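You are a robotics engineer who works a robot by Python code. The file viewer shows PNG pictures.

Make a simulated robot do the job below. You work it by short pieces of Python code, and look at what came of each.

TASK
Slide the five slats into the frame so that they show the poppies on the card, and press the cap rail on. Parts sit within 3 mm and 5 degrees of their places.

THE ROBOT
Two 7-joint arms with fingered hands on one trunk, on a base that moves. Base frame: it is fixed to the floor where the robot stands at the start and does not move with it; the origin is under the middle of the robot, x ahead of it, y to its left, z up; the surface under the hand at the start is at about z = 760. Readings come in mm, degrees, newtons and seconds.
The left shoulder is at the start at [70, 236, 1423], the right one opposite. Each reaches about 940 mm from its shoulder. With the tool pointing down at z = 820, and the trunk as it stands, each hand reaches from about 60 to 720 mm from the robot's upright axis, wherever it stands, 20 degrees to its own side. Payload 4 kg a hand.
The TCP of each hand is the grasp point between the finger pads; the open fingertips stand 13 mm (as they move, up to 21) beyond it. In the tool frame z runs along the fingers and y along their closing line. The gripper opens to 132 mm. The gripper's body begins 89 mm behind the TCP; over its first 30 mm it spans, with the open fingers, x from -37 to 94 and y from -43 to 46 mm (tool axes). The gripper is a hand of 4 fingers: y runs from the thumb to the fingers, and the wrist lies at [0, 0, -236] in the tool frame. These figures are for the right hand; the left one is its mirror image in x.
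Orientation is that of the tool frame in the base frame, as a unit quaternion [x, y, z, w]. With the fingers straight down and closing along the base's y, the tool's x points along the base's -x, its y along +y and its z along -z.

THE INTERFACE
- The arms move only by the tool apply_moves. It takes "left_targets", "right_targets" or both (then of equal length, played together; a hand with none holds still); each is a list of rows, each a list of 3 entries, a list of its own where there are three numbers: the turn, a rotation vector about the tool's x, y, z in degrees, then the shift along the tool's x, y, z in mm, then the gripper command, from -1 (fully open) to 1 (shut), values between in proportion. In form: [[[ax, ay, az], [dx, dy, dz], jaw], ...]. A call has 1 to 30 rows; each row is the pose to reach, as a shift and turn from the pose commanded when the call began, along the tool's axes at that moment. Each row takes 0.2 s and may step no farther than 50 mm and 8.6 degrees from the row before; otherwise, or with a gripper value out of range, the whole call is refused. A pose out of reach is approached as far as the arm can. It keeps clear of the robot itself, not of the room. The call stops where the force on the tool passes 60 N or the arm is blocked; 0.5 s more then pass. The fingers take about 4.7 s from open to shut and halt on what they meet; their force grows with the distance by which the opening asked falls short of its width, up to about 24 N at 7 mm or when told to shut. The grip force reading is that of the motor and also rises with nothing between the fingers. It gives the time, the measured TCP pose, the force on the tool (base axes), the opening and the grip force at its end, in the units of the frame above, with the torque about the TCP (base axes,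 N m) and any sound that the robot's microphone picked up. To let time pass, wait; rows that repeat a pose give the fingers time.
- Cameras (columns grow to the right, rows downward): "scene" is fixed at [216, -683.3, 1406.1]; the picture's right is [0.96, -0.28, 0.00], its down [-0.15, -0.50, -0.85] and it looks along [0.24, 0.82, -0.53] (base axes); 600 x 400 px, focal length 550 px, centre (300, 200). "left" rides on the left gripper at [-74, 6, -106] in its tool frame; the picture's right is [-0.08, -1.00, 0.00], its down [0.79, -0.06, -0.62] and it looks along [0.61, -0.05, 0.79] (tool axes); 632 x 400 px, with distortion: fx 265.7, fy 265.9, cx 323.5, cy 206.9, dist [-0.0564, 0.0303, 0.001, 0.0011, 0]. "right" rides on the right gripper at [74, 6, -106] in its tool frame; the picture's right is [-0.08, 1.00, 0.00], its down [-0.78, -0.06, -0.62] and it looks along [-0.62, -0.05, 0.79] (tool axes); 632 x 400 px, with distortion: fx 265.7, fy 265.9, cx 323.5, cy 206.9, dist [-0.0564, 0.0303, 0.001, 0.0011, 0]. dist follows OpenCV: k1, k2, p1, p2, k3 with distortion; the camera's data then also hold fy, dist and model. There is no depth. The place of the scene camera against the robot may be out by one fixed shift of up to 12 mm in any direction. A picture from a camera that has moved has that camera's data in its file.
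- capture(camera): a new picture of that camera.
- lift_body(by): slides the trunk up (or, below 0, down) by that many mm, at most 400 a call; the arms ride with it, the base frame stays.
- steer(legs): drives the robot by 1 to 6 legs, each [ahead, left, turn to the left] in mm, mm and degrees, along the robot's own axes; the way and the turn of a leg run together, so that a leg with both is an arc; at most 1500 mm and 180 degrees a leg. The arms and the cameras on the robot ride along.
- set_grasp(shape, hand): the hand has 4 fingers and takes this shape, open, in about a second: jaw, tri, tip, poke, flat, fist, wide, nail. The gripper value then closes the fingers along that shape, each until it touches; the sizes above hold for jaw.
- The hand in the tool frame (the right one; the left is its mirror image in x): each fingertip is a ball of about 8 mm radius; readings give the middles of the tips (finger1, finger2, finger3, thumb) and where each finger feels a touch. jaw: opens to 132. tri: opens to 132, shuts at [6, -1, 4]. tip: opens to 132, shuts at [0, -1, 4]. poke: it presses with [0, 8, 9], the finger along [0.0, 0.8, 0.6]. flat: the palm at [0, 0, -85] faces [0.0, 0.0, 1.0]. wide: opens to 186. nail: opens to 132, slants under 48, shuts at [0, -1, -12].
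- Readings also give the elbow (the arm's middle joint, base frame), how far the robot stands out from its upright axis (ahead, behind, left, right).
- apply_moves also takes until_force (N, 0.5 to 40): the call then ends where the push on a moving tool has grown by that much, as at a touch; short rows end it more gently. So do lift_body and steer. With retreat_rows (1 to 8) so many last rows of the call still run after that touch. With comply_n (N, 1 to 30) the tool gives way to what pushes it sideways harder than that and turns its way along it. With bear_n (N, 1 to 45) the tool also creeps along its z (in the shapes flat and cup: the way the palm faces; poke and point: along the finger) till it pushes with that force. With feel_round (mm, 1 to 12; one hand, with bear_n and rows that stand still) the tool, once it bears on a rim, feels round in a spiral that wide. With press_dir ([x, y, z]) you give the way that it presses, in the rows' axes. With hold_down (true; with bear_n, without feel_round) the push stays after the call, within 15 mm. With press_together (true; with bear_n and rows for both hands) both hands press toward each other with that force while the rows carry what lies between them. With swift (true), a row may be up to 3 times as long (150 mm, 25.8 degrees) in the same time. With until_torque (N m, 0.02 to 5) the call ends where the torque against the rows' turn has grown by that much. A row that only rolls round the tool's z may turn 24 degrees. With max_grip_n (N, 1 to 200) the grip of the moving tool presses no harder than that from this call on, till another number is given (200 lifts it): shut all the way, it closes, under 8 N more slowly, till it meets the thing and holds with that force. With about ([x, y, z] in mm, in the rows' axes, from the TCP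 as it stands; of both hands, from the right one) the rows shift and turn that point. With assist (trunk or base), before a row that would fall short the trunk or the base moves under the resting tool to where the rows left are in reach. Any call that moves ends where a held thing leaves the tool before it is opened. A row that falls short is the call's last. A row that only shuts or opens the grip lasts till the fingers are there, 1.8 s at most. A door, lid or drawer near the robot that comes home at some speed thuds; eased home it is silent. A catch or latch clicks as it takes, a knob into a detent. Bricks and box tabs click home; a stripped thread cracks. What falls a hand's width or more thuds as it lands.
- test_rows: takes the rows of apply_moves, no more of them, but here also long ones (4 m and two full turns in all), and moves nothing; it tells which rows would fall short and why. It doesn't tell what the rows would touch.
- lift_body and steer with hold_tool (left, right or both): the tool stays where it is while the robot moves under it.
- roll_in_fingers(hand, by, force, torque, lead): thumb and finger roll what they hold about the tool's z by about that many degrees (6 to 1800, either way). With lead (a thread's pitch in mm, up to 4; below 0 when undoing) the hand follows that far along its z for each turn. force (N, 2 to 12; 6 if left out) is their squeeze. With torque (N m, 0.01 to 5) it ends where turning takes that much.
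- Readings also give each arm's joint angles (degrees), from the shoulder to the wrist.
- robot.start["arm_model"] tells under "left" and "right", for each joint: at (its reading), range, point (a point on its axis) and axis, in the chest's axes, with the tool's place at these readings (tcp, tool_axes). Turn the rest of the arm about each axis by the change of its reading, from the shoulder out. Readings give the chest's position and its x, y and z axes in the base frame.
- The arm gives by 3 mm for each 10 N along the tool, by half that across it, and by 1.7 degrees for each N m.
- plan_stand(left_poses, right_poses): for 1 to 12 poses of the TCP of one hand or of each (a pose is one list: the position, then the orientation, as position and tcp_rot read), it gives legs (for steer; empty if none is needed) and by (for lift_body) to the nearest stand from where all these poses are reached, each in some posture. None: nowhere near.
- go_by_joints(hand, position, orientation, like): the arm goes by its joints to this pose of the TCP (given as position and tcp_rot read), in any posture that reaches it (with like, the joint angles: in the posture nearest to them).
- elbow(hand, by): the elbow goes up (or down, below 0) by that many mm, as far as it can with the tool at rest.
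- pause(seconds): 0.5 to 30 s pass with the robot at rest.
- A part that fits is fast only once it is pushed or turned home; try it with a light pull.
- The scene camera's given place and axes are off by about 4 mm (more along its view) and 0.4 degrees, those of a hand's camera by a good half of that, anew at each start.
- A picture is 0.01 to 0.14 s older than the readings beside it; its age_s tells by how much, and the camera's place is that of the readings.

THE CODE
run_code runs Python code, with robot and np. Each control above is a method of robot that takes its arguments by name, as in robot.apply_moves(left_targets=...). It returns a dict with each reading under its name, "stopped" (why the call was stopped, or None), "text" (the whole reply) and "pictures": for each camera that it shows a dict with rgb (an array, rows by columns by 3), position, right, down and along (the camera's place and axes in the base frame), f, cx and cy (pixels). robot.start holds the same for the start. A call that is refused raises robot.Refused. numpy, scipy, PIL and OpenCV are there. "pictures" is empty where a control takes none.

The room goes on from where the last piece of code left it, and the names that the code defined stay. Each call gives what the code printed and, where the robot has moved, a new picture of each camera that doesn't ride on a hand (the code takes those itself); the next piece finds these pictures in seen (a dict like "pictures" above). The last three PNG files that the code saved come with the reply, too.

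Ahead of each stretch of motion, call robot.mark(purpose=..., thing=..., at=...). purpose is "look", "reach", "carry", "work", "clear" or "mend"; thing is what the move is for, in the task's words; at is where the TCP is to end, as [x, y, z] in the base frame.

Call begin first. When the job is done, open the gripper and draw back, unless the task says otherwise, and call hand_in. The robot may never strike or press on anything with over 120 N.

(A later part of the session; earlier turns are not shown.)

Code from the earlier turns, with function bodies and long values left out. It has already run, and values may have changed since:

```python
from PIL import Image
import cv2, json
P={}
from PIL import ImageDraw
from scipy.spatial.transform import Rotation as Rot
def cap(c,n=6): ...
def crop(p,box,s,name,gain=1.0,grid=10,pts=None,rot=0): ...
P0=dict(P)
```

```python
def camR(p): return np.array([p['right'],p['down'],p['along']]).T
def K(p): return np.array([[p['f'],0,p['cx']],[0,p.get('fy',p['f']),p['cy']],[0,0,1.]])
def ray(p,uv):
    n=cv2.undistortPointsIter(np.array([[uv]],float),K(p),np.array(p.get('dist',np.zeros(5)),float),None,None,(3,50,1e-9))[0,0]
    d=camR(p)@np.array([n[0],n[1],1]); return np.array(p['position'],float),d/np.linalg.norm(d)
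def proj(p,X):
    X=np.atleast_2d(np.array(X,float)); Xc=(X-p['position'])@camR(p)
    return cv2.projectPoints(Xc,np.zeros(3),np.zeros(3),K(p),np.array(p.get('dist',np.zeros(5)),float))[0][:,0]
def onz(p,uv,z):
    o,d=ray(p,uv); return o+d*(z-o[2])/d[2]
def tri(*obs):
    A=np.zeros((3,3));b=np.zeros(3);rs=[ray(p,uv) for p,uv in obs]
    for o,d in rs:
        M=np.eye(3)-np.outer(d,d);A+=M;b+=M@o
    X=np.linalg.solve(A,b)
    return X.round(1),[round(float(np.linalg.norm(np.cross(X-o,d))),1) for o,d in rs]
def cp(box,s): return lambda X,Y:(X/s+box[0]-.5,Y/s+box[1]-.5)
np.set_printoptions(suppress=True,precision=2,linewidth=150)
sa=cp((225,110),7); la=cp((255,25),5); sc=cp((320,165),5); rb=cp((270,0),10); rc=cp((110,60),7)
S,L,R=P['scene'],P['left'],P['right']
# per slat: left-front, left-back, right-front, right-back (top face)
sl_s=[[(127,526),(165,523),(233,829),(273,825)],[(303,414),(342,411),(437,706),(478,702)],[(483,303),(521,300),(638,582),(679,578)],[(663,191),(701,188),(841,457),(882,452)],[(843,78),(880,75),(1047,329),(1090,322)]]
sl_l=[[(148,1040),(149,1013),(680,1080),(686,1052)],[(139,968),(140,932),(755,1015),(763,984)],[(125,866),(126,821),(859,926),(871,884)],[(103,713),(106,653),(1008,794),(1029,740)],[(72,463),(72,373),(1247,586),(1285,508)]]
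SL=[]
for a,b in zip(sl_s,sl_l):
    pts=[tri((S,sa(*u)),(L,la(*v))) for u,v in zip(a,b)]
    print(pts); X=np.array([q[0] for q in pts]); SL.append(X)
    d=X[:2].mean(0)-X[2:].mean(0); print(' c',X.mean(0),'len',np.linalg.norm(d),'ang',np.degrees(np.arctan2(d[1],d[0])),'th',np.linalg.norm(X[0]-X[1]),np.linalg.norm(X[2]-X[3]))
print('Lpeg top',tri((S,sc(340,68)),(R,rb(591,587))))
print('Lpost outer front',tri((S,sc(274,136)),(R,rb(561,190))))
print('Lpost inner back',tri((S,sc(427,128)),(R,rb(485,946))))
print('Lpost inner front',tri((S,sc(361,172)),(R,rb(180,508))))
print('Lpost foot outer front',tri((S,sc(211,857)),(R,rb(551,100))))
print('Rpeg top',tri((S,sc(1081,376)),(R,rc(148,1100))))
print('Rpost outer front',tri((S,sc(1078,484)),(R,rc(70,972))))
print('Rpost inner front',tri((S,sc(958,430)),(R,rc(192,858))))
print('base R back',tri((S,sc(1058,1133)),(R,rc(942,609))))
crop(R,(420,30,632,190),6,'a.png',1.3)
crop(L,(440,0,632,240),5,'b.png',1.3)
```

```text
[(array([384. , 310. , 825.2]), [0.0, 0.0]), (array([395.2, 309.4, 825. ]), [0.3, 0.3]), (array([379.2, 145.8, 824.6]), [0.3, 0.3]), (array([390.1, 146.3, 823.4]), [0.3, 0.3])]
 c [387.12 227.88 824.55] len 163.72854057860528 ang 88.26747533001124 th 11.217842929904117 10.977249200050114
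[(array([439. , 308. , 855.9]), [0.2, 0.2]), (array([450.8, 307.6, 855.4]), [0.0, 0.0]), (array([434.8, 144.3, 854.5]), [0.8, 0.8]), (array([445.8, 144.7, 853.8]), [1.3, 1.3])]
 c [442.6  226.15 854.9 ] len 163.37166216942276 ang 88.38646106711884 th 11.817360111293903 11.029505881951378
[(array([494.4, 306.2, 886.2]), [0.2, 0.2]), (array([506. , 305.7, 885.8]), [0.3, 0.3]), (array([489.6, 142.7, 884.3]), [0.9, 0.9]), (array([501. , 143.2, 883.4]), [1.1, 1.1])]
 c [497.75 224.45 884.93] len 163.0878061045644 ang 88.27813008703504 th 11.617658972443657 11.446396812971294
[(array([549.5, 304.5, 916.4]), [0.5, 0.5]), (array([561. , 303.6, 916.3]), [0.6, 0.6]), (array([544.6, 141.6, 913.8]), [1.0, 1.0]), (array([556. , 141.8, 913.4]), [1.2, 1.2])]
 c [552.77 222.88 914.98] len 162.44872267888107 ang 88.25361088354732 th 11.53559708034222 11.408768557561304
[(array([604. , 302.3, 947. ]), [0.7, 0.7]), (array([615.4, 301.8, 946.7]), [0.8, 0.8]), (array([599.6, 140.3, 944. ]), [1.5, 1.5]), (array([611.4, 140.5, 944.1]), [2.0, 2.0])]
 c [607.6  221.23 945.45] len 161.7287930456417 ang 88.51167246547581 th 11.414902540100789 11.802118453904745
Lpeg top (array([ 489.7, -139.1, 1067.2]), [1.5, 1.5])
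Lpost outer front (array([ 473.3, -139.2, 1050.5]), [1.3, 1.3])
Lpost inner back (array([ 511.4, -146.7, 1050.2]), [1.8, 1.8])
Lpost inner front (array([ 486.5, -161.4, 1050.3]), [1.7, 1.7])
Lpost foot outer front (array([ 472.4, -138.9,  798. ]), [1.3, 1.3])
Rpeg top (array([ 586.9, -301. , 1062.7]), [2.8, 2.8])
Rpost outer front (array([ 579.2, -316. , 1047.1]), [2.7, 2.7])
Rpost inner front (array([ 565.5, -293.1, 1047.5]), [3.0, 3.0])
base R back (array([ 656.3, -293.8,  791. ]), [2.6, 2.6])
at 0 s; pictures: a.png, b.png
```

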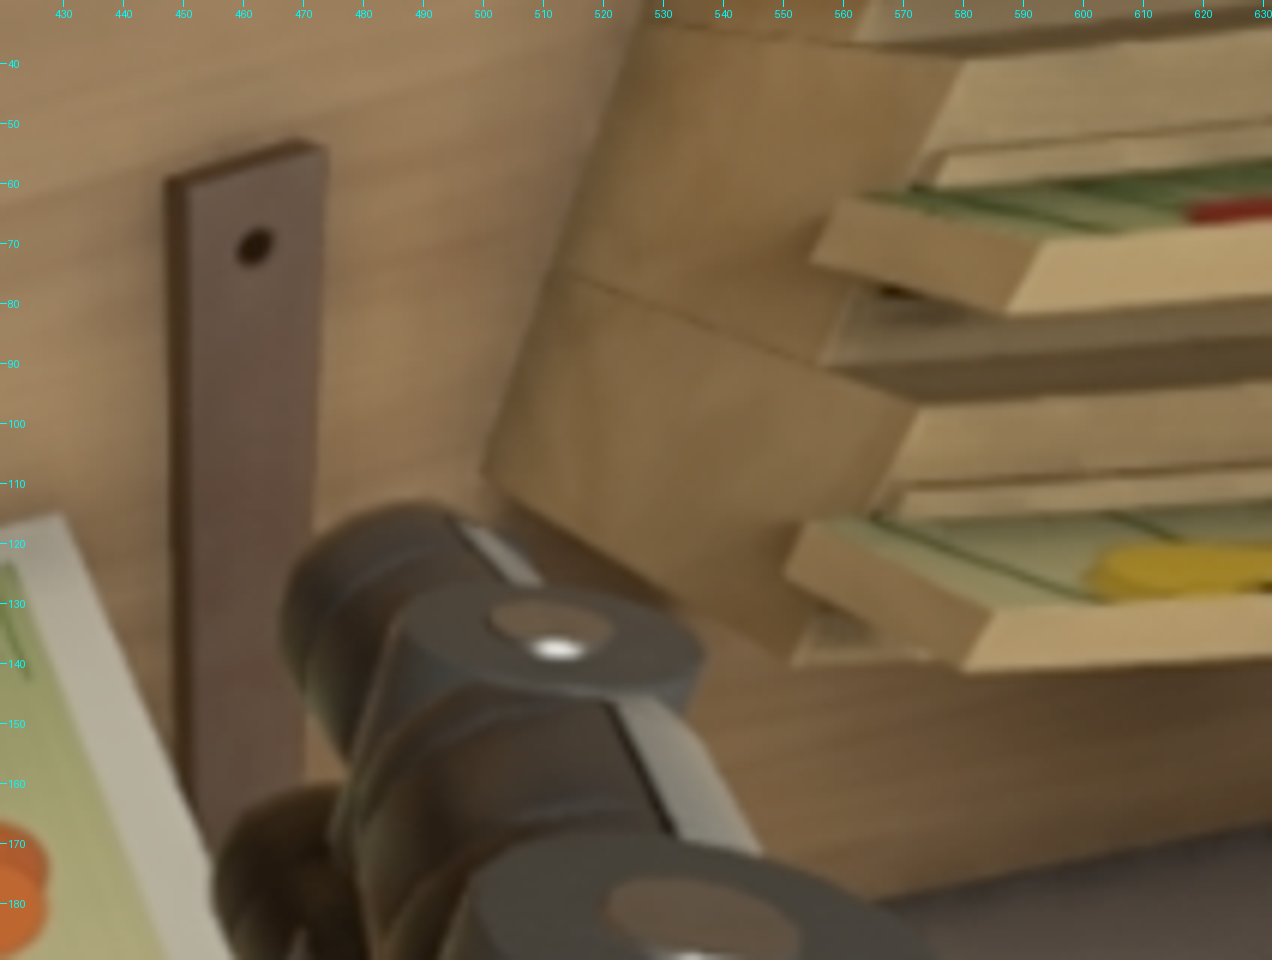

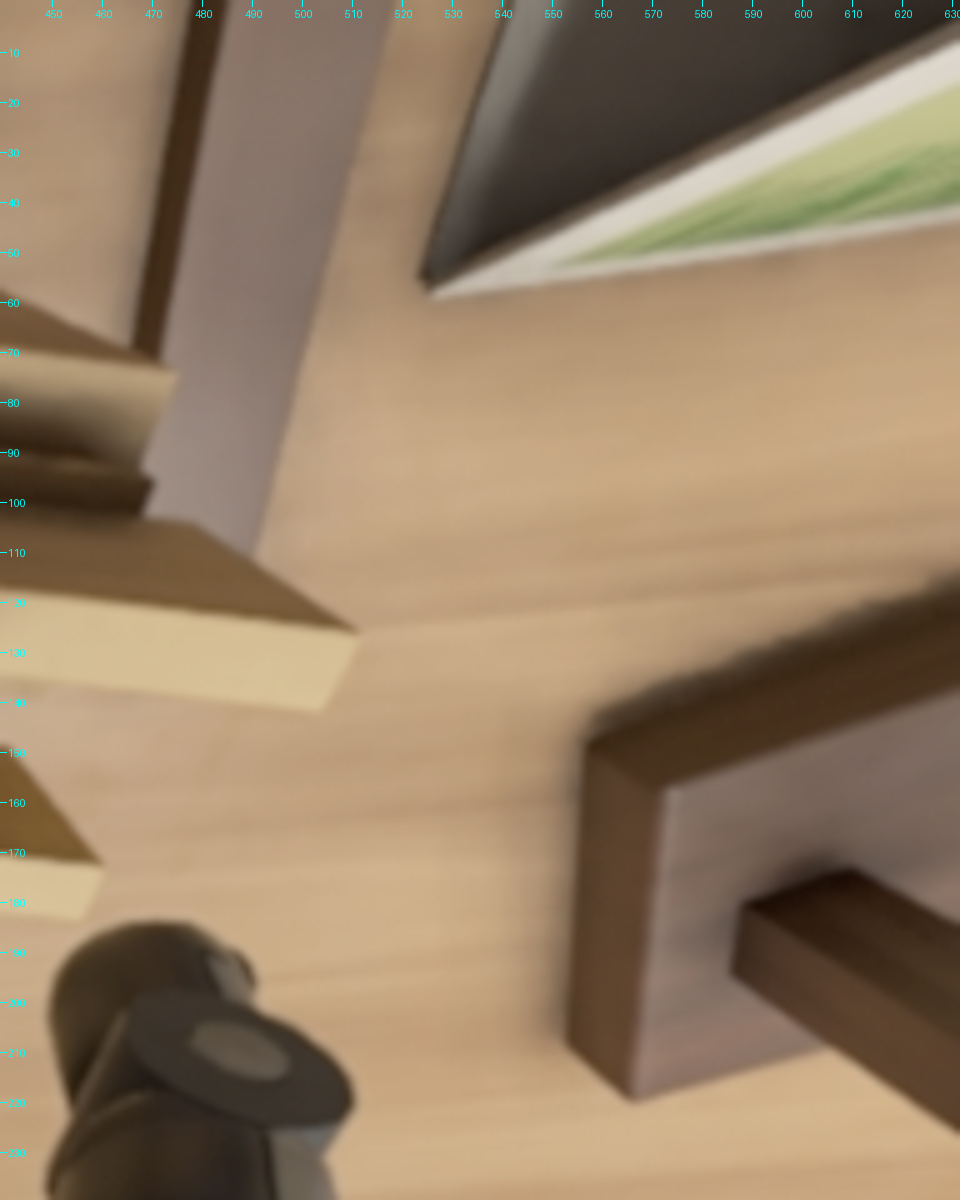

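```python
from scipy.optimize import least_squares
ra=cp((420,30),6); lb=cp((440,0),5); sb=cp((395,105),5)
for k in P0: P0[k]['cam']=k
def corr(p,e):
    Rm=camR(p); U,_,Vt=np.linalg.svd(Rm); Rm=U@Vt
    q=dict(p); R2=Rm@Rot.from_rotvec(np.radians(e[3:])).as_matrix()
    q['position']=np.array(p['position'])+Rm@e[:3]; q['right'],q['down'],q['along']=R2.T
    return q
M=dict(fx=538,fy=-220,fa=121,zt=1047,zb=792,z0=762,ain=75,ag=82,aout=102,b=15,w=6,ap=93,zp=1064,BL=118,BW=55,
       sx=387,sy=228,sa=88.3,sz=822,pitch=55,step=30,sL=162,sT=10,sH=50,
       cx=620,cy=55,ca=5,cL=220,cW=30,cH=16)
def Fp(m,a,b,z):  # a toward left post, b toward back
    t=np.radians(m['fa']);u=np.array([np.cos(t),np.sin(t),0]);n=np.array([np.sin(t),-np.cos(t),0])
    return np.array([m['fx'],m['fy'],z])+a*u+b*n
def Sp(m,i,a,b,z):
    t=np.radians(m['sa']);u=np.array([np.cos(t),np.sin(t),0]);n=np.array([np.sin(t),-np.cos(t),0])
    return np.array([m['sx'],m['sy'],m['sz']+i*m['step']+z])+a*u+(b+i*m['pitch'])*n
def Cp(m,a,b,z):
    t=np.radians(m['ca']);u=np.array([np.cos(t),np.sin(t),0]);n=np.array([-np.sin(t),np.cos(t),0])
    return np.array([m['cx'],m['cy'],m['z0']+z])+a*u+b*n
OB=[]
for i in range(5):
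    for j,(sa_,sb_) in enumerate([(1,-1),(1,1),(-1,-1),(-1,1)]):
        f=lambda m,i=i,a=sa_,b=sb_:Sp(m,i,a*m['sL']/2,b*m['sT']/2,0)
        OB+= [(S,sa(*sl_s[i][j]),f),(L,la(*sl_l[i][j]),f)]
def sf(i,a,b,z): return lambda m:Sp(m,i,a*m['sL']/2,b*m['sT']/2,-z*m['sH'])
OB+=[(R,ra(1043,240),sf(3,-1,-1,0)),(R,ra(1003,315),sf(3,-1,1,0)),(R,ra(843,196),sf(3,-1,-1,1)),(R,ra(810,262),sf(3,-1,1,1)),
     (R,ra(996,608),sf(4,-1,-1,0)),(R,ra(962,672),sf(4,-1,1,0)),(R,ra(808,521),sf(4,-1,-1,1)),(R,ra(783,576),sf(4,-1,1,1)),
     (L,la(119,282),sf(4,1,1,1)),(L,la(1124,399),sf(4,-1,1,1)),(L,la(934,622),sf(3,-1,1,1)),
     (S,sa(239,980),sf(0,-1,-1,1)),(S,sa(279,976),sf(0,-1,1,1)),(S,sa(1077,487),sf(4,-1,1,1)),(S,sa(875,610),sf(3,-1,1,1)),(S,sa(676,732),sf(2,-1,1,1))]
def ff(sa_,ka,sb_,kb,kz): return lambda m:Fp(m,sa_*m[ka],sb_*m[kb],m[kz])
OB+=[(S,sc(340,68),ff(1,'ap',0,'b','zp')),(R,rb(591,587),ff(1,'ap',0,'b','zp')),
 (S,sc(274,136),ff(1,'aout',-1,'b','zt')),(R,rb(561,188),ff(1,'aout',-1,'b','zt')),(R,rb(853,675),ff(1,'aout',1,'b','zt')),
 (S,sc(427,128),ff(1,'ain',1,'b','zt')),(R,rb(485,946),ff(1,'ain',1,'b','zt')),
 (S,sc(361,172),ff(1,'ain',-1,'b','zt')),(R,rb(180,508),ff(1,'ain',-1,'b','zt')),
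 (R,rb(283,420),ff(1,'ag',-1,'b','zt')),(R,rb(585,872),ff(1,'ag',1,'b','zt')),
 (S,sc(211,857),ff(1,'aout',-1,'b','zb')),(R,rb(551,100),ff(1,'aout',-1,'b','zb')),(S,sc(283,903),ff(1,'ain',-1,'b','zb')),
 (S,sc(1081,376),ff(-1,'ap',0,'b','zp')),(R,rc(148,1102),ff(-1,'ap',0,'b','zp')),
 (S,sc(1078,484),ff(-1,'aout',-1,'b','zt')),(R,rc(70,972),ff(-1,'aout',-1,'b','zt')),(S,sc(1134,418),ff(-1,'aout',1,'b','zt')),
 (S,sc(958,430),ff(-1,'ain',-1,'b','zt')),(R,rc(192,858),ff(-1,'ain',-1,'b','zt')),(S,sc(1017,373),ff(-1,'ain',1,'b','zt')),
 (R,rc(833,236),ff(-1,'ain',-1,'b','zb')),(R,rc(928,341),ff(-1,'ain',1,'b','zb')),(R,rc(857,262),ff(-1,'ain',-1,'w','zb')),(R,rc(906,317),ff(-1,'ain',1,'w','zb')),
 (S,sc(1058,1133),ff(-1,'BL',1,'BW','zb')),(R,rc(942,611),ff(-1,'BL',1,'BW','zb')),(R,rc(521,173),ff(-1,'BL',-1,'BW','zb')),
 (R,rb(985,545),ff(1,'BL',1,'BW','zb')),(L,lb(666,792),ff(1,'BL',1,'BW','zb')),(L,lb(634,1102),ff(1,'BL',-1,'BW','zb')),(S,sc(50,917),ff(1,'BL',-1,'BW','zb')),
 (S,sc(47,988),ff(1,'BL',-1,'BW','z0')),(L,lb(567,1044),ff(1,'BL',-1,'BW','z0')),(L,lb(585,745),ff(1,'BL',1,'BW','z0')),
 (L,lb(731,972),ff(1,'aout',-1,'b','zb')),(L,lb(740,903),ff(1,'aout',1,'b','zb'))]
def cf(a,b,z): return lambda m:Cp(m,a*m['cL']/2,b*m['cW']/2,z*m['cH'])
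hole=lambda m:Cp(m,-m['ap'],0,m['cH'])
OB+=[(R,ra(255,247),hole),(S,sc(233,456),hole),(R,ra(188,187),cf(-1,-1,1)),(R,ra(328,148),cf(-1,1,1)),(R,ra(164,180),cf(-1,-1,0)),(R,ra(302,139),cf(-1,1,0)),
     (S,sc(166,448),cf(-1,1,1)),(S,sc(165,481),cf(-1,1,0)),(S,sc(215,527),cf(-1,-1,0))]
# line observations: (pic, uv, f0, f1)
LN=[(R,ra(193,780),cf(-1,-1,1),cf(1,-1,1)),(R,ra(305,770),cf(-1,1,1),cf(1,1,1)),(L,lb(229,5),cf(-1,1,1),cf(1,1,1)),(L,lb(162,360),cf(-1,1,1),cf(1,1,1)),
    (L,lb(392,5),cf(-1,-1,1),cf(1,-1,1)),(L,lb(252,555),cf(-1,-1,1),cf(1,-1,1)),(S,sc(528,321),cf(-1,1,1),cf(1,1,1)),(S,sc(480,434),cf(-1,-1,0),cf(1,-1,0))]
keys=list(M); cams=['scene','left','right']
def unpack(x): return dict(zip(keys,x[:len(keys)])),{c:x[len(keys)+6*i:len(keys)+6*i+6] for i,c in enumerate(cams)}
def res(x):
    m,E=unpack(x); cache={}
    def cc(p):
        if id(p) not in cache: cache[id(p)]=corr(p,E[p['cam']])
        return cache[id(p)]
    r=[(proj(cc(p),f(m))[0]-uv)/0.5 for p,uv,f in OB]
    for p,uv,f0,f1 in LN:
        o,d=ray(cc(p),uv); n=np.cross(f0(m)-o,f1(m)-o); r.append([n@d/np.linalg.norm(n)*p['f']/0.5])
    r+=[E['scene']/[7,7,8,.3,.3,.3],E['left']/[1.7,1.7,2,.2,.2,.2],E['right']/[1.7,1.7,2,.2,.2,.2]]
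    return np.concatenate(r)
x0=np.r_[list(M.values()),np.zeros(18)]
so=least_squares(res,x0,loss='soft_l1'); M,E=unpack(so.x)
sd=np.sqrt(np.diag(np.linalg.inv(so.jac.T@so.jac)))
for k,s_ in zip(keys,sd): print(k,round(M[k],2),'+-',round(s_,2))
print(E,np.std(so.fun),np.abs(so.fun).max())
crop(S,(310,0,510,190),6,'a.png',1.6)
```

```text
fx 536.67 +- 1.48
fy -219.51 +- 1.93
fa 120.66 +- 0.15
zt 1047.16 +- 1.63
zb 795.8 +- 2.54
z0 763.49 +- 2.68
ain 76.22 +- 0.5
ag 83.53 +- 0.59
aout 102.24 +- 0.65
b 14.56 +- 0.14
w 7.41 +- 0.59
ap 93.76 +- 0.64
zp 1062.6 +- 1.62
BL 123.18 +- 0.81
BW 62.68 +- 0.51
sx 386.78 +- 1.76
sy 226.76 +- 1.59
sa 88.44 +- 0.15
sz 820.88 +- 2.35
pitch 54.98 +- 0.32
step 30.08 +- 0.24
sL 164.91 +- 0.99
sT 11.58 +- 0.2
sH 48.53 +- 0.46
cx 654.97 +- 1.67
cy 84.1 +- 1.38
ca 12.27 +- 0.27
cL 224.78 +- 2.04
cW 33.18 +- 0.58
cH 13.79 +- 0.83
{'scene': array([-1.67,  3.99, 10.29,  0.04,  0.04, -0.23]), 'left': array([-0.08, -0.3 , -0.61,  0.32,  0.15,  0.1 ]), 'right': array([-0.31, -0.21, -0.56, -0.16, -0.  , -0.04])} 0.5994437734337817 1.7566315763421017
at 0 s; pictures: a.png
```

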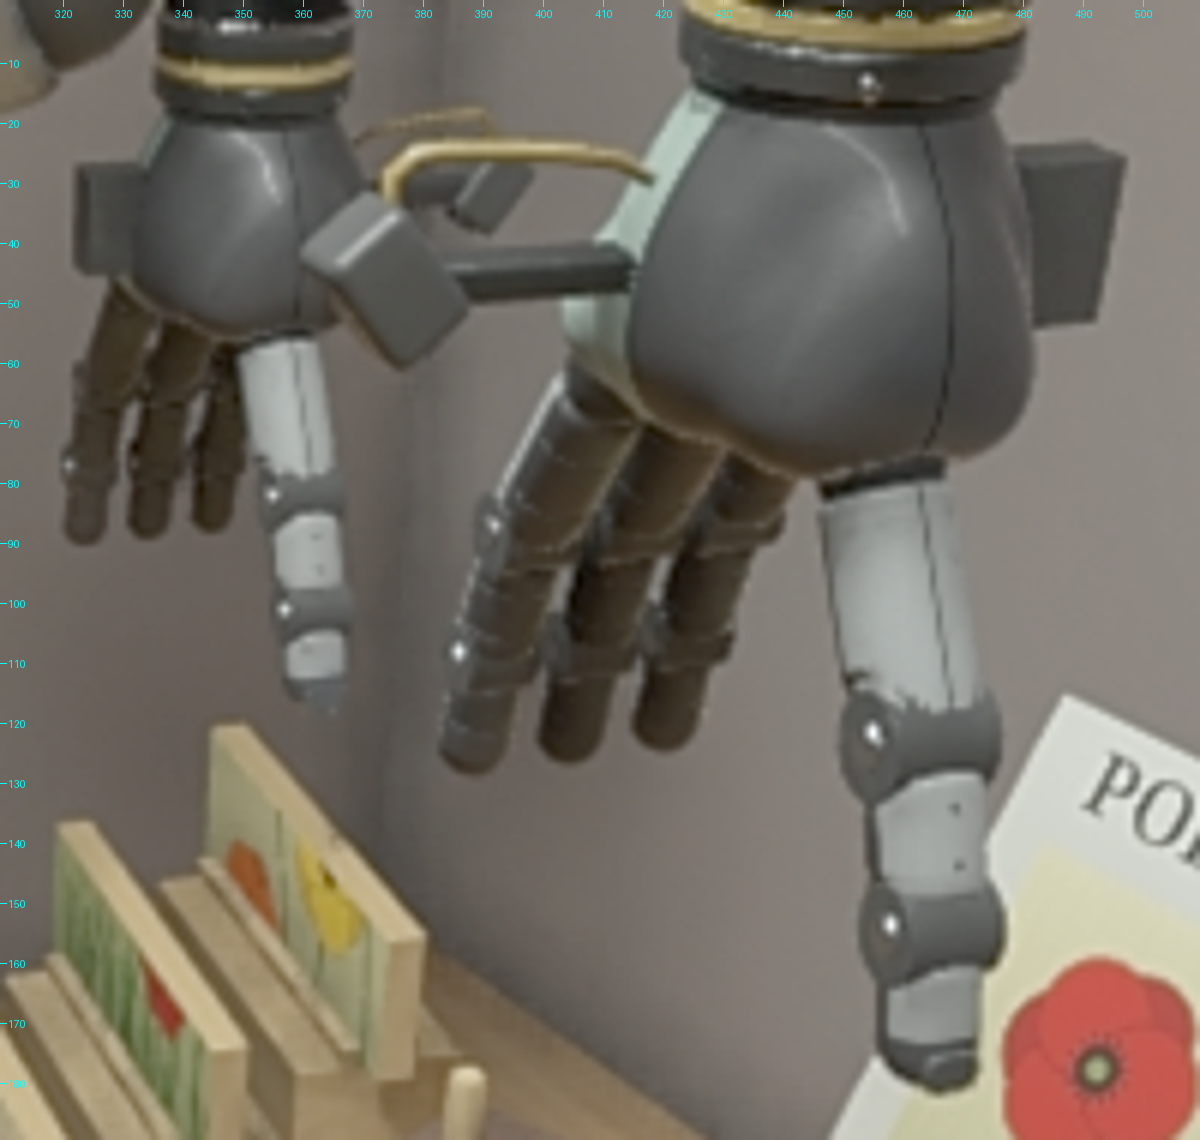

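```python
Sc=corr(S,E['scene']);Lc=corr(L,E['left']);Rc=corr(R,E['right'])
st=robot.start
def pose(r,h): return np.array(r[h+'_position'],float),Rot.from_quat(r[h+'_tcp_rot']).as_matrix()
def onplane(p,uv,X0,n):
    o,d=ray(p,uv); return o+d*((X0-o)@n)/(d@n)
sh=cp((310,0),6)
for h,pts in [('right',dict(boxTR=(1127,158),boxBR=(1097,322),boxTfar=(1088,141),camL=(300,251),camLn=(322,272),camB=(403,370),camT=(370,190),camR=(470,310),cable=(385,175),ringL=(680,35),ringR=(1025,35),bodyR=(1034,370))),('left',dict(boxTL=(77,165),boxBL=(76,268),boxBLn=(88,273),camR=(533,175),camB=(487,234),ringL=(156,70),ringR=(352,70)))]:
    p_,R_=pose(st,h)
    for k,v in pts.items():
        print(h,k,[((onplane(Sc,sh(*v),p_+R_[:,1]*y,R_[:,1])-p_)@R_).round(0) for y in (-12,0,12)])
tips=[pose(st,h)[0]+pose(st,h)[1]@np.array(t) for h in('left','right') for t in st[h+'_fingertips']]
crop(S,(310,0,510,190),6,'a.png',1.6,pts=proj(Sc,tips))
# rectify slats
def rect(p,f,W,H):
    g=np.array([[f(i,j) for i in range(W)] for j in range(H)]).reshape(-1,3)
    uv=proj(p,g).reshape(H,W,2).astype(np.float32)
    return cv2.remap(p['rgb'],uv[...,0],uv[...,1],cv2.INTER_CUBIC)
ims=[rect(Sc,lambda i,j:Sp(M,k,82-i/2,-M['sT']/2,-j/2),328,98) for k in [2,1,4,0,3]]
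src=np.float32([sb(446,180),sb(853,400),sb(436,1092),sb(113,803)])
Hm=cv2.getPerspectiveTransform(src,np.float32([[0,0],[328,0],[328,490],[0,490]]))
card=cv2.warpPerspective(S['rgb'],Hm,(328,490),flags=cv2.INTER_CUBIC)
Image.fromarray(np.hstack([np.vstack(ims),card])).resize((1312,980)).save('b.png')
for n,u,v in [('BL',sb(68,805),(430,115.5)),('BR',sb(458,1163),(318.3,144.3)),('TR',sb(979,306),(341.5,320.5))]:
    print(n,tri((Sc,u),(Rc,v)))
print('table corner',onz(Sc,(143,208),M['z0']),onz(Sc,(235,399),M['z0']),onz(Lc,(137,0),M['z0']),onz(Rc,(631,168),M['z0']),onz(Rc,(200,255),M['z0']))
```

```text
right boxTR [array([ -52.,  -12., -135.]), array([ -61.,    0., -132.]), array([ -69.,   12., -129.])]
right boxBR [array([ -52.,  -12., -106.]), array([ -61.,    0., -102.]), array([-70.,  12., -97.])]
right boxTfar [array([ -43.,  -12., -139.]), array([ -52.,    0., -136.]), array([ -60.,   12., -132.])]
right camL [array([ 107.,  -12., -130.]), array([ 102.,    0., -127.]), array([  97.,   12., -123.])]
right camLn [array([ 103.,  -12., -127.]), array([  98.,    0., -123.]), array([  93.,   12., -119.])]
right camB [array([  86.,  -12., -108.]), array([  81.,    0., -104.]), array([  75.,   12., -100.])]
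right camT [array([  95.,  -12., -140.]), array([  90.,    0., -136.]), array([  85.,   12., -133.])]
right camR [array([  75.,  -12., -118.]), array([  69.,    0., -114.]), array([  63.,   12., -110.])]
right cable [array([  93.,  -12., -142.]), array([  87.,    0., -139.]), array([  82.,   12., -135.])]
right ringL [array([  40.,  -12., -162.]), array([  34.,    0., -159.]), array([  27.,   12., -156.])]
right ringR [array([ -26.,  -12., -158.]), array([ -35.,    0., -155.]), array([ -43.,   12., -152.])]
right bodyR [array([-41., -12., -98.]), array([-49.,   0., -93.]), array([-57.,  12., -89.])]
left boxTL [array([  61.,  -12., -138.]), array([  57.,   -0., -135.]), array([  53.,   12., -132.])]
left boxBL [array([  60.,  -12., -108.]), array([  56.,    0., -104.]), array([  52.,   12., -101.])]
left boxBLn [array([  56.,  -12., -106.]), array([  52.,   -0., -103.]), array([ 48.,  12., -99.])]
left camR [array([ -87.,  -12., -125.]), array([ -93.,   -0., -122.]), array([ -99.,   12., -118.])]
left camB [array([ -73.,  -12., -108.]), array([ -79.,   -0., -105.]), array([ -85.,   12., -101.])]
left ringL [array([  37.,  -12., -164.]), array([  33.,   -0., -161.]), array([  29.,   12., -158.])]
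left ringR [array([ -24.,  -12., -160.]), array([ -30.,    0., -157.]), array([ -35.,   12., -154.])]
BL (array([634.5,  31.1, 764.2]), [0.3, 0.3])
BR (array([ 673.2, -165.6,  763.9]), [0.6, 0.6])
TR (array([ 796.2, -142.3, 1037.4]), [0.1, 0.1])
table corner [175.97 368.79 763.49] [ 273.92 -170.3   763.49] [655.21 469.13 763.49] [770.23 444.58 763.49] [ 951.52 -496.49  763.49]
at 0 s; pictures: a.png, b.png
```

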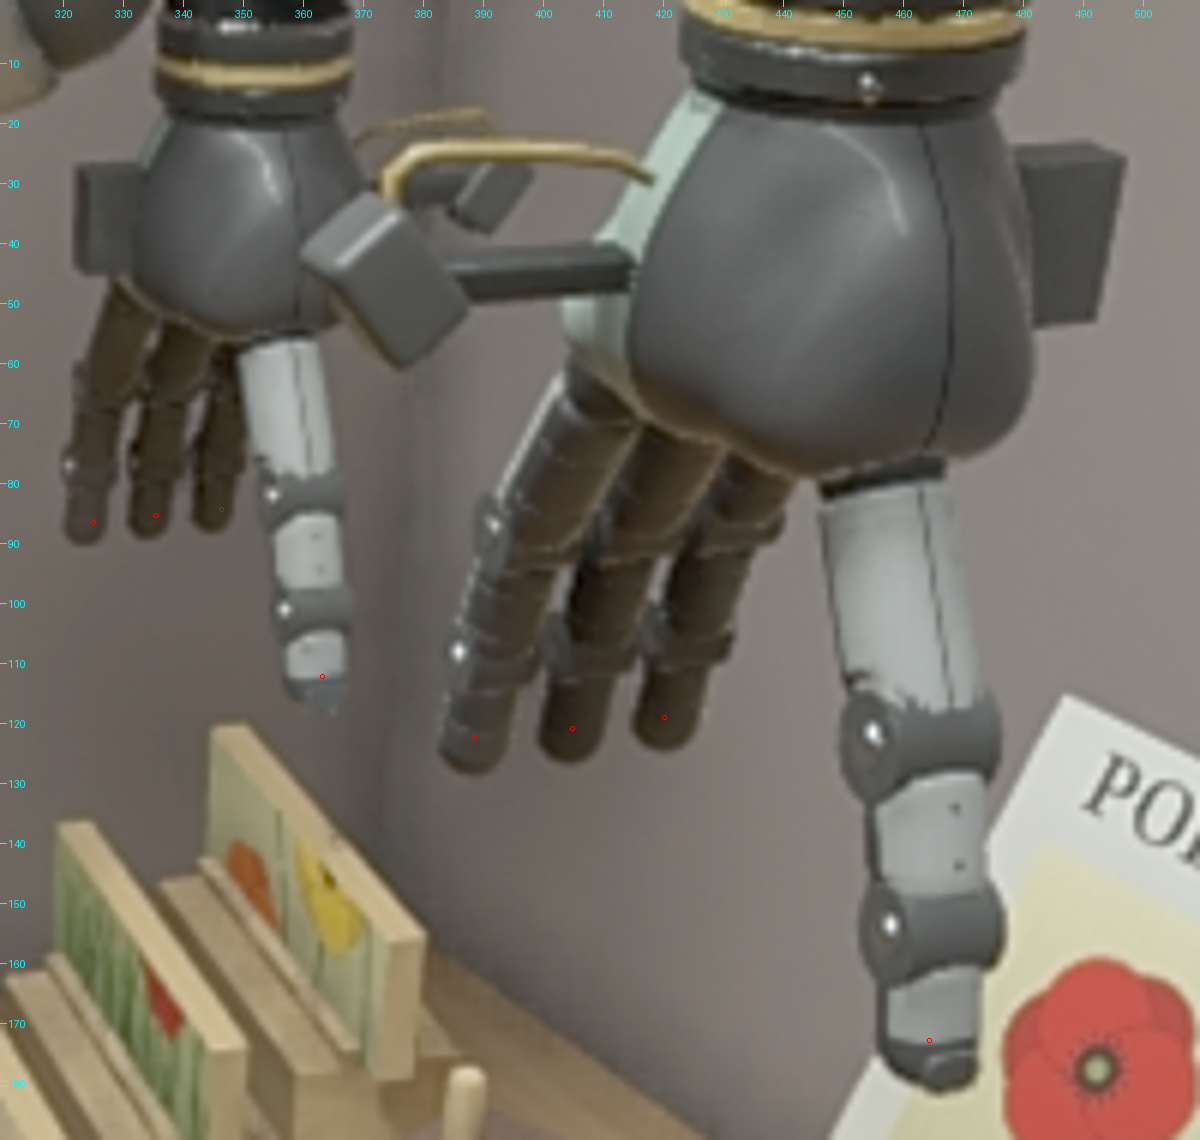

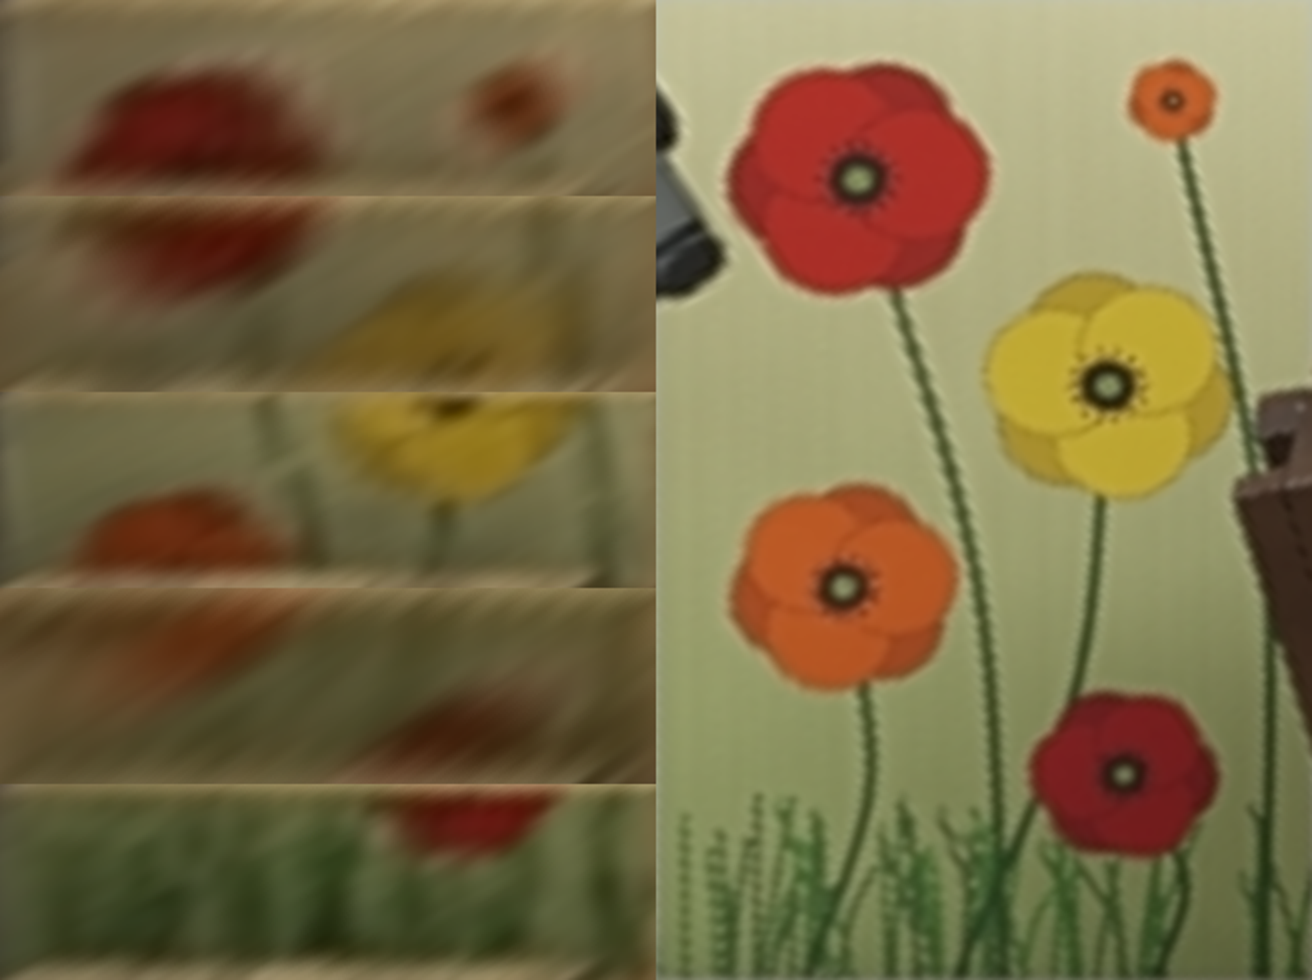

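```python
AM=st['arm_model']
def fk(h,q,chest=None):
    a=AM[h]; Rm=np.eye(3); t=np.zeros(3); pts=[]
    for i in range(7):
        p=np.array(a['point'][i]);ax=np.array(a['axis'][i]);ax=ax/np.linalg.norm(ax)
        pts.append(Rm@p+t)
        Ri=Rot.from_rotvec(ax*np.radians(q[i]-a['at'][i])).as_matrix()
        t=t+Rm@(p-Ri@p); Rm=Rm@Ri
    tcp=Rm@np.array(a['tcp'])+t; Rt=Rm@np.array(a['tool_axes']).T
    cp_,cR=chest
    return cR@tcp+cp_,cR@Rt,np.array(pts)@cR.T+cp_
def chest_of(r): return np.array(r['chest position'],float),np.array(r['chest axes']).T
def Rz(a): return Rot.from_euler('z',a,degrees=True).as_matrix()
def Rdown(az):
    t=np.radians(az); x=np.array([np.cos(t),np.sin(t),0]); z=np.array([0,0,-1.]); return np.array([x,np.cross(z,x),z]).T
def ik(h,p,Rm,ez,q0,chest):
    rg=np.array(AM[h]['range'])
    def f(q):
        t,Rt,pts=fk(h,q,chest)
        return np.r_[t-p,np.degrees(Rot.from_matrix(Rt.T@Rm).as_rotvec())*5,(pts[3][2]-ez)*.02]
    s=least_squares(f,np.clip(q0,rg[:,0]+.1,rg[:,1]-.1),bounds=(rg[:,0],rg[:,1]))
    return s.x,np.abs(s.fun[:6]).max(),fk(h,s.x,chest)[2]
ch0=chest_of(st)
print(fk('left',st['left_joint angles'],ch0))
for dy,turn in [(-200,0),(-200,-12),(-150,-12)]:
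    ch=(Rz(turn)@ch0[0]+[0,dy,0],Rz(turn)@ch0[1]); print(dy,turn)
    for n,p,az,ez in [('S3',Sp(M,3,23,0,-8),88.4,1400),('S0',Sp(M,0,23,0,-8),88.4,1320),('S4',Sp(M,4,23,0,-8),88.4,1400),('top',Fp(M,23,0,1115),120.7,1480),('bot',Fp(M,23,0,837),120.7,1330),('cap',Cp(M,0,0,15),192,1280)]:
        q,e,pts=ik('left',p,Rdown(az),ez,[90,40,100,60,0,0],ch)
        print(' ',n,q.round(0),round(e,1),pts[3].round(0))
```

```text
(array([ 588.53,  267.89, 1013.19]), array([[-1., -0.,  0.],
       [-0.,  1., -0.],
       [-0., -0., -1.]]), array([[  70.4 ,  163.3 , 1423.95],
       [  70.4 ,  236.5 , 1423.95],
       [ 115.95,  242.34, 1330.48],
       [ 250.59,  256.03, 1126.08],
       [ 517.79,  258.55, 1216.1 ],
       [ 588.13,  267.9 , 1249.5 ],
       [ 588.25,  267.9 , 1194.5 ]]))
-200 0
Traceback (most recent call last):
  File "code7", line 29, in <module>
    q,e,pts=ik('left',p,Rdown(az),ez,[90,40,100,60,0,0],ch)
            ~~^^^^^^^^^^^^^^^^^^^^^^^^^^^^^^^^^^^^^^^^^^^^^
  File "code7", line 22, in ik
    s=least_squares(f,np.clip(q0,rg[:,0]+.1,rg[:,1]-.1),bounds=(rg[:,0],rg[:,1]))
                      ~~~~~~~^^^^^^^^^^^^^^^^^^^^^^^^^^
ValueError: operands could not be broadcast together with shapes (6,) (7,) (7,)
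at 0 s; pictures: none, as the robot has not moved
```

```python
seed=[100,30,110,95,70,0,0]
for dy,turn in [(-200,0),(-200,-12),(-150,-12)]:
    ch=(Rz(turn)@ch0[0]+[0,dy,0],Rz(turn)@ch0[1]); print(dy,turn)
    for n,p,az,ez in [('S3',Sp(M,3,23,0,-8),88.4,1400),('S0',Sp(M,0,23,0,-8),88.4,1320),('S4',Sp(M,4,23,0,-8),88.4,1400),('top',Fp(M,23,0,1115),120.7,1480),('bot',Fp(M,23,0,837),120.7,1330),('cap',Cp(M,0,0,15),192,1280),('cap2',Cp(M,0,0,15),12,1280)]:
        q,e,pts=ik('left',p,Rdown(az),ez,seed,ch)
        print(' ',n,q.round(0),round(e,1),pts[3].round(0))
crop(L,(0,0,632,400),2,'a.png',2.0,grid=50)
crop(S,(0,0,600,400),2,'b.png',2.0,grid=50)
```

```text
-200 0
  S3 [ 97.   8. 147.  79.  34.  14. 172.] 24.3 [ 413.  101. 1439.]
  S0 [ 84.   6. 146.  90.  35.  -6. 172.] 0.0 [ 409.   92. 1360.]
  S4 [ 99.   8. 147.  74.  34.  19. 172.] 37.2 [ 412.  102. 1454.]
  top [118. -23. 147. 142.  80. -31. 172.] 189.9 [ 372.  -83. 1551.]
  bot [ 80. -23. 147. 113.  80. -55. 172.] 201.0 [ 387.  -83. 1340.]
  cap [ 62.   3. 147.  14.  37.  35. -39.] 11.3 [ 365.   73. 1241.]
  cap2 [ 62.   3. 147.  14.  37.  35. 141.] 11.2 [ 365.   73. 1241.]
-200 -12
  S3 [ 98.  22. 147.  82.  31.  14. 172.] 1.7 [ 458.   93. 1442.]
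  S0 [ 77.  15. 140.  94.  44. -15. 172.] 0.0 [ 450.   61. 1328.]
  S4 [102.  22. 147.  77.  31.  21. 172.] 11.4 [ 456.   96. 1461.]
  top [ 119.  -23.  147.   86.   63.   32. -100.] 70.2 [ 384. -162. 1561.]
  bot [ 82. -23. 147.  62.  39.  18. -98.] 39.1 [ 405. -167. 1351.]
  cap [ 69.  10. 147.  35.  38.  24. -44.] 0.0 [ 433.   27. 1276.]
  cap2 [ 69.  10. 147.  35.  38.  24. 136.] 0.0 [ 433.   27. 1276.]
-150 -12
  S3 [100.  16. 147.  89.  31.   9. 172.] 12.1 [ 463.  110. 1455.]
  S0 [ 82.  13. 146.  99.  37. -16. 172.] 0.0 [ 458.   89. 1349.]
  S4 [103.  17. 147.  84.  31.  16. 172.] 21.6 [ 460.  115. 1474.]
  top [107. -23. 147.  53.  77.  46. -67.] 70.1 [ 406. -117. 1496.]
  bot [ 76. -23. 147.  45.  40.  30. -88.] 41.6 [ 397. -115. 1319.]
  cap [ 70.   4. 145.  37.  37.  23. -39.] 0.0 [ 435.   43. 1280.]
  cap2 [ 70.   4. 145.  37.  37.  23. 141.] 0.0 [ 435.   43. 1280.]
at 0 s; pictures: a.png, b.png
```

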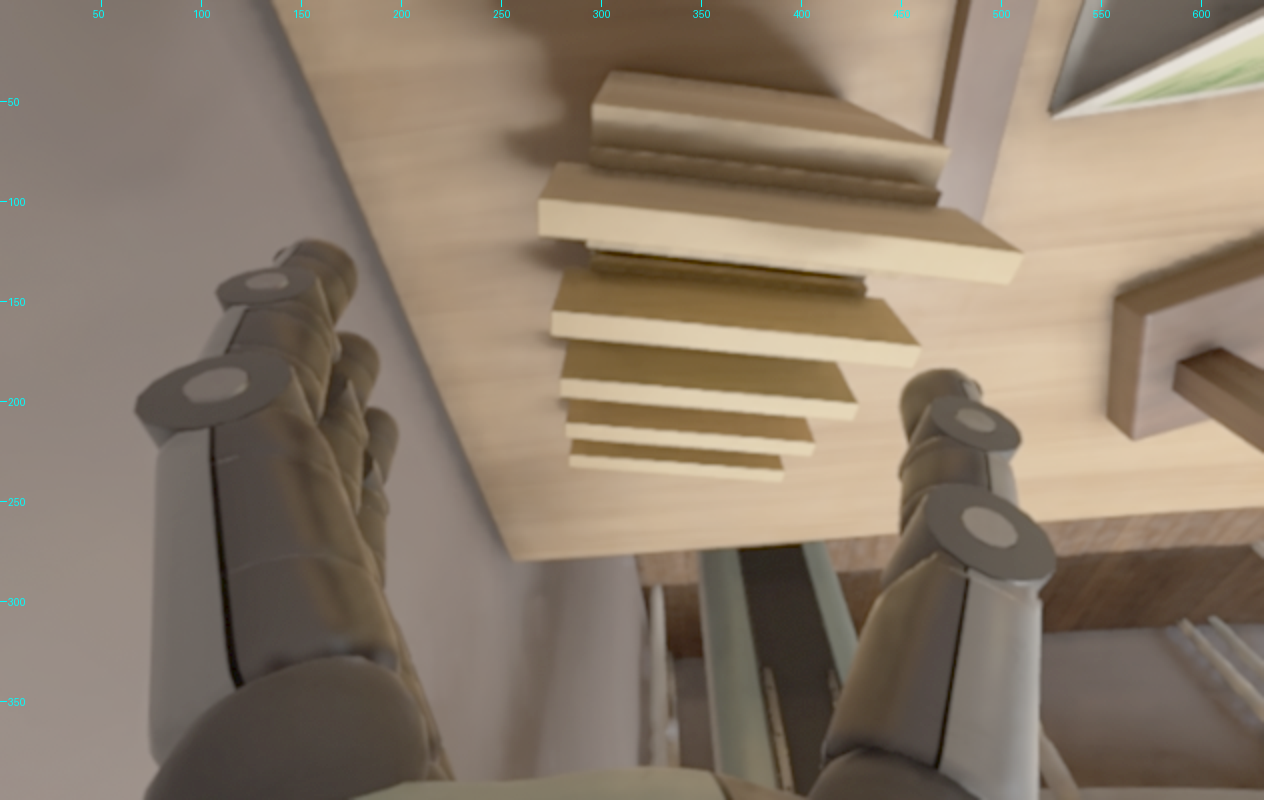

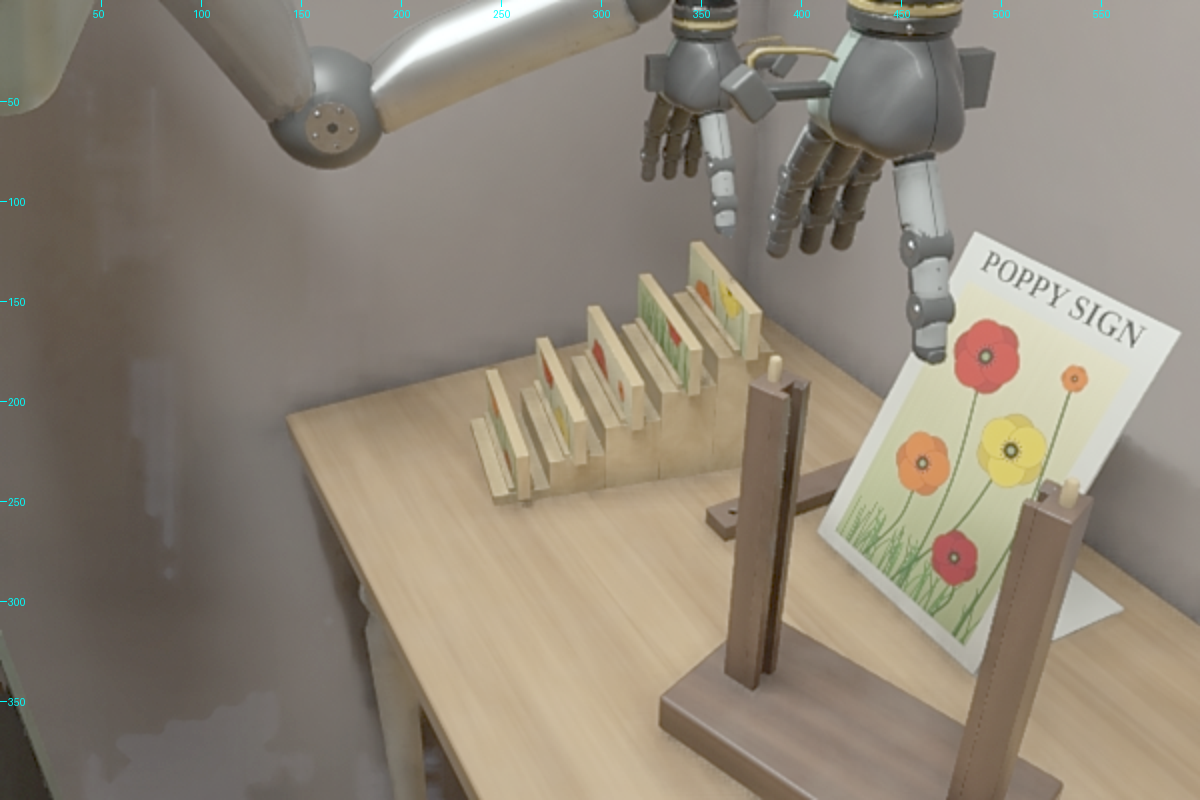

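```python
seed=[100,30,-110,95,-70,0,0]
for dy,turn in [(-200,0),(-200,-12),(-150,-12)]:
    ch=(Rz(turn)@ch0[0]+[0,dy,0],Rz(turn)@ch0[1]); print(dy,turn)
    for n,p,az,ez in [('S3hi',Sp(M,3,23,0,80),88.4,1450),('S3',Sp(M,3,23,0,-8),88.4,1400),('S0',Sp(M,0,23,0,-8),88.4,1320),('S4',Sp(M,4,23,0,-8),88.4,1400),('top',Fp(M,23,0,1115),120.7,1480),('bot',Fp(M,23,0,837),120.7,1330),('cap',Cp(M,0,0,15),192,1280),('cap2',Cp(M,0,0,15),12,1280)]:
        q,e,pts=ik('left',p,Rdown(az),ez,seed,ch)
        print(' ',n,q.round(0),round(e,1),pts[3].round(0))
    for ez in (1380,1450,1520):
        q,e,pts=ik('left',Sp(M,3,23,0,80),Rdown(88.4),ez,seed,ch); q0=np.array(st['left_joint angles'])
        print('  path',ez,[ (fk('left',q0+(q-q0)*s,ch)[0].round(0).tolist(),fk('left',q0+(q-q0)*s,ch)[2][3].round(0).tolist()) for s in (0,.25,.5,.75,1)])
```

```text
-200 0
  S3hi [ 101.   50. -135.   79.  -56.   13.  119.] 0.0 [ 309.  289. 1450.]
  S3 [  90.   45. -136.   70.  -45.   14.  120.] 0.0 [ 332.  265. 1400.]
  S0 [ 54.  66. -99.  88. -47. -13. 107.] 0.0 [ 203.  342. 1320.]
  S4 [  90.   37. -136.   57.  -49.   23.  117.] 0.0 [ 360.  230. 1400.]
  top [ 101.    8. -104.   87.  -78.   11. -161.] 0.0 [ 414.   57. 1480.]
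  bot [  78.   -5. -131.   61.  -49.    7. -167.] 0.0 [ 402.  -17. 1330.]
  cap [  62.    5. -147.   13.  -34.   38. -122.] 10.1 [ 365.   47. 1238.]
  cap2 [  62.    5. -147.   13.  -34.   38.   58.] 10.1 [ 365.   47. 1238.]
  path 1380 [([589.0, 68.0, 1013.0], [251.0, 56.0, 1126.0]), ([753.0, 53.0, 1122.0], [306.0, 122.0, 1182.0]), ([802.0, 4.0, 1134.0], [333.0, 187.0, 1250.0]), ([733.0, 78.0, 1042.0], [326.0, 250.0, 1321.0]), ([552.0, 245.0, 991.0], [287.0, 306.0, 1380.0])]
  path 1450 [([589.0, 68.0, 1013.0], [251.0, 56.0, 1126.0]), ([777.0, -27.0, 1175.0], [329.0, 109.0, 1201.0]), ([803.0, -130.0, 1178.0], [366.0, 167.0, 1292.0]), ([735.0, -9.0, 1044.0], [358.0, 228.0, 1381.0]), ([552.0, 245.0, 991.0], [309.0, 289.0, 1450.0])]
  path 1520 [([589.0, 68.0, 1013.0], [251.0, 56.0, 1126.0]), ([779.0, -58.0, 1189.0], [335.0, 102.0, 1206.0]), ([793.0, -181.0, 1185.0], [375.0, 154.0, 1302.0]), ([727.0, -45.0, 1037.0], [369.0, 214.0, 1397.0]), ([552.0, 245.0, 991.0], [320.0, 275.0, 1473.0])]
-200 -12
  S3hi [ 112.   71. -143.   88.  -57.    8.  117.] 0.0 [ 315.  303. 1450.]
  S3 [  89.   66. -132.   79.  -48.    7.  116.] 0.0 [ 339.  286. 1400.]
  S0 [ -6.  76. -38.  93. -46. -16. 101.] 0.0 [ 201.  339. 1320.]
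  S4 [  88.   61. -126.   68.  -54.   12.  112.] 0.0 [ 366.  260. 1400.]
  top [ 101.   26. -105.  101.  -78.    8. -153.] 0.0 [ 458.   71. 1480.]
  bot [  77.   14. -124.   75.  -51.   -3. -164.] 0.0 [ 454.    6. 1330.]
  cap [  68.   26. -137.   36.  -35.   25. -123.] 0.0 [ 428.   85. 1280.]
  cap2 [  68.   26. -137.   36.  -35.   25.   57.] 0.0 [ 428.   85. 1280.]
  path 1380 [([631.0, -60.0, 1013.0], [298.0, -2.0, 1126.0]), ([786.0, -35.0, 1112.0], [352.0, 86.0, 1175.0]), ([827.0, -38.0, 1125.0], [373.0, 173.0, 1244.0]), ([752.0, 68.0, 1040.0], [352.0, 252.0, 1317.0]), ([552.0, 245.0, 991.0], [290.0, 317.0, 1380.0])]
  path 1450 [([631.0, -60.0, 1013.0], [298.0, -2.0, 1126.0]), ([808.0, -153.0, 1207.0], [396.0, 62.0, 1218.0]), ([832.0, -194.0, 1212.0], [430.0, 139.0, 1327.0]), ([778.0, 5.0, 1081.0], [397.0, 226.0, 1416.0]), ([552.0, 245.0, 991.0], [315.0, 303.0, 1450.0])]
  path 1520 [([631.0, -60.0, 1013.0], [298.0, -2.0, 1126.0]), ([807.0, -161.0, 1211.0], [397.0, 60.0, 1220.0]), ([829.0, -206.0, 1214.0], [432.0, 136.0, 1331.0]), ([778.0, -1.0, 1081.0], [400.0, 222.0, 1421.0]), ([552.0, 245.0, 991.0], [317.0, 301.0, 1456.0])]
-150 -12
  S3hi [ 109.   68. -139.   93.  -58.    5.  124.] 0.0 [ 329.  343. 1450.]
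  S3 [  89.   64. -130.   84.  -49.    3.  122.] 0.0 [ 351.  325. 1400.]
  S0 [ 13.  76. -60.  99. -45. -20. 110.] 0.0 [ 226.  381. 1320.]
  S4 [  88.   59. -124.   74.  -55.    8.  118.] 0.0 [ 375.  302. 1400.]
  top [ 101.   18. -104.   94.  -78.    9. -151.] 0.0 [ 462.   73. 1480.]
  bot [  77.    6. -127.   68.  -50.    1. -160.] 0.0 [ 448.    5. 1330.]
  cap [  68.   22. -135.   37.  -37.   23. -120.] 0.0 [ 432.  111. 1280.]
  cap2 [  68.   22. -135.   37.  -37.   23.   60.] 0.0 [ 432.  111. 1280.]
  path 1380 [([631.0, -10.0, 1013.0], [298.0, 48.0, 1126.0]), ([786.0, -5.0, 1129.0], [357.0, 131.0, 1178.0]), ([821.0, -30.0, 1148.0], [381.0, 213.0, 1248.0]), ([746.0, 63.0, 1053.0], [364.0, 292.0, 1321.0]), ([552.0, 245.0, 991.0], [305.0, 358.0, 1380.0])]
  path 1450 [([631.0, -10.0, 1013.0], [298.0, 48.0, 1126.0]), ([802.0, -108.0, 1210.0], [393.0, 109.0, 1214.0]), ([815.0, -171.0, 1219.0], [430.0, 183.0, 1319.0]), ([760.0, 1.0, 1082.0], [404.0, 265.0, 1409.0]), ([552.0, 245.0, 991.0], [329.0, 343.0, 1450.0])]
  path 1520 [([631.0, -10.0, 1013.0], [298.0, 48.0, 1126.0]), ([800.0, -127.0, 1219.0], [397.0, 104.0, 1218.0]), ([807.0, -197.0, 1224.0], [435.0, 174.0, 1328.0]), ([757.0, -14.0, 1080.0], [410.0, 257.0, 1421.0]), ([552.0, 245.0, 991.0], [335.0, 337.0, 1464.0])]
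at 0 s; pictures: none, as the robot has not moved
```

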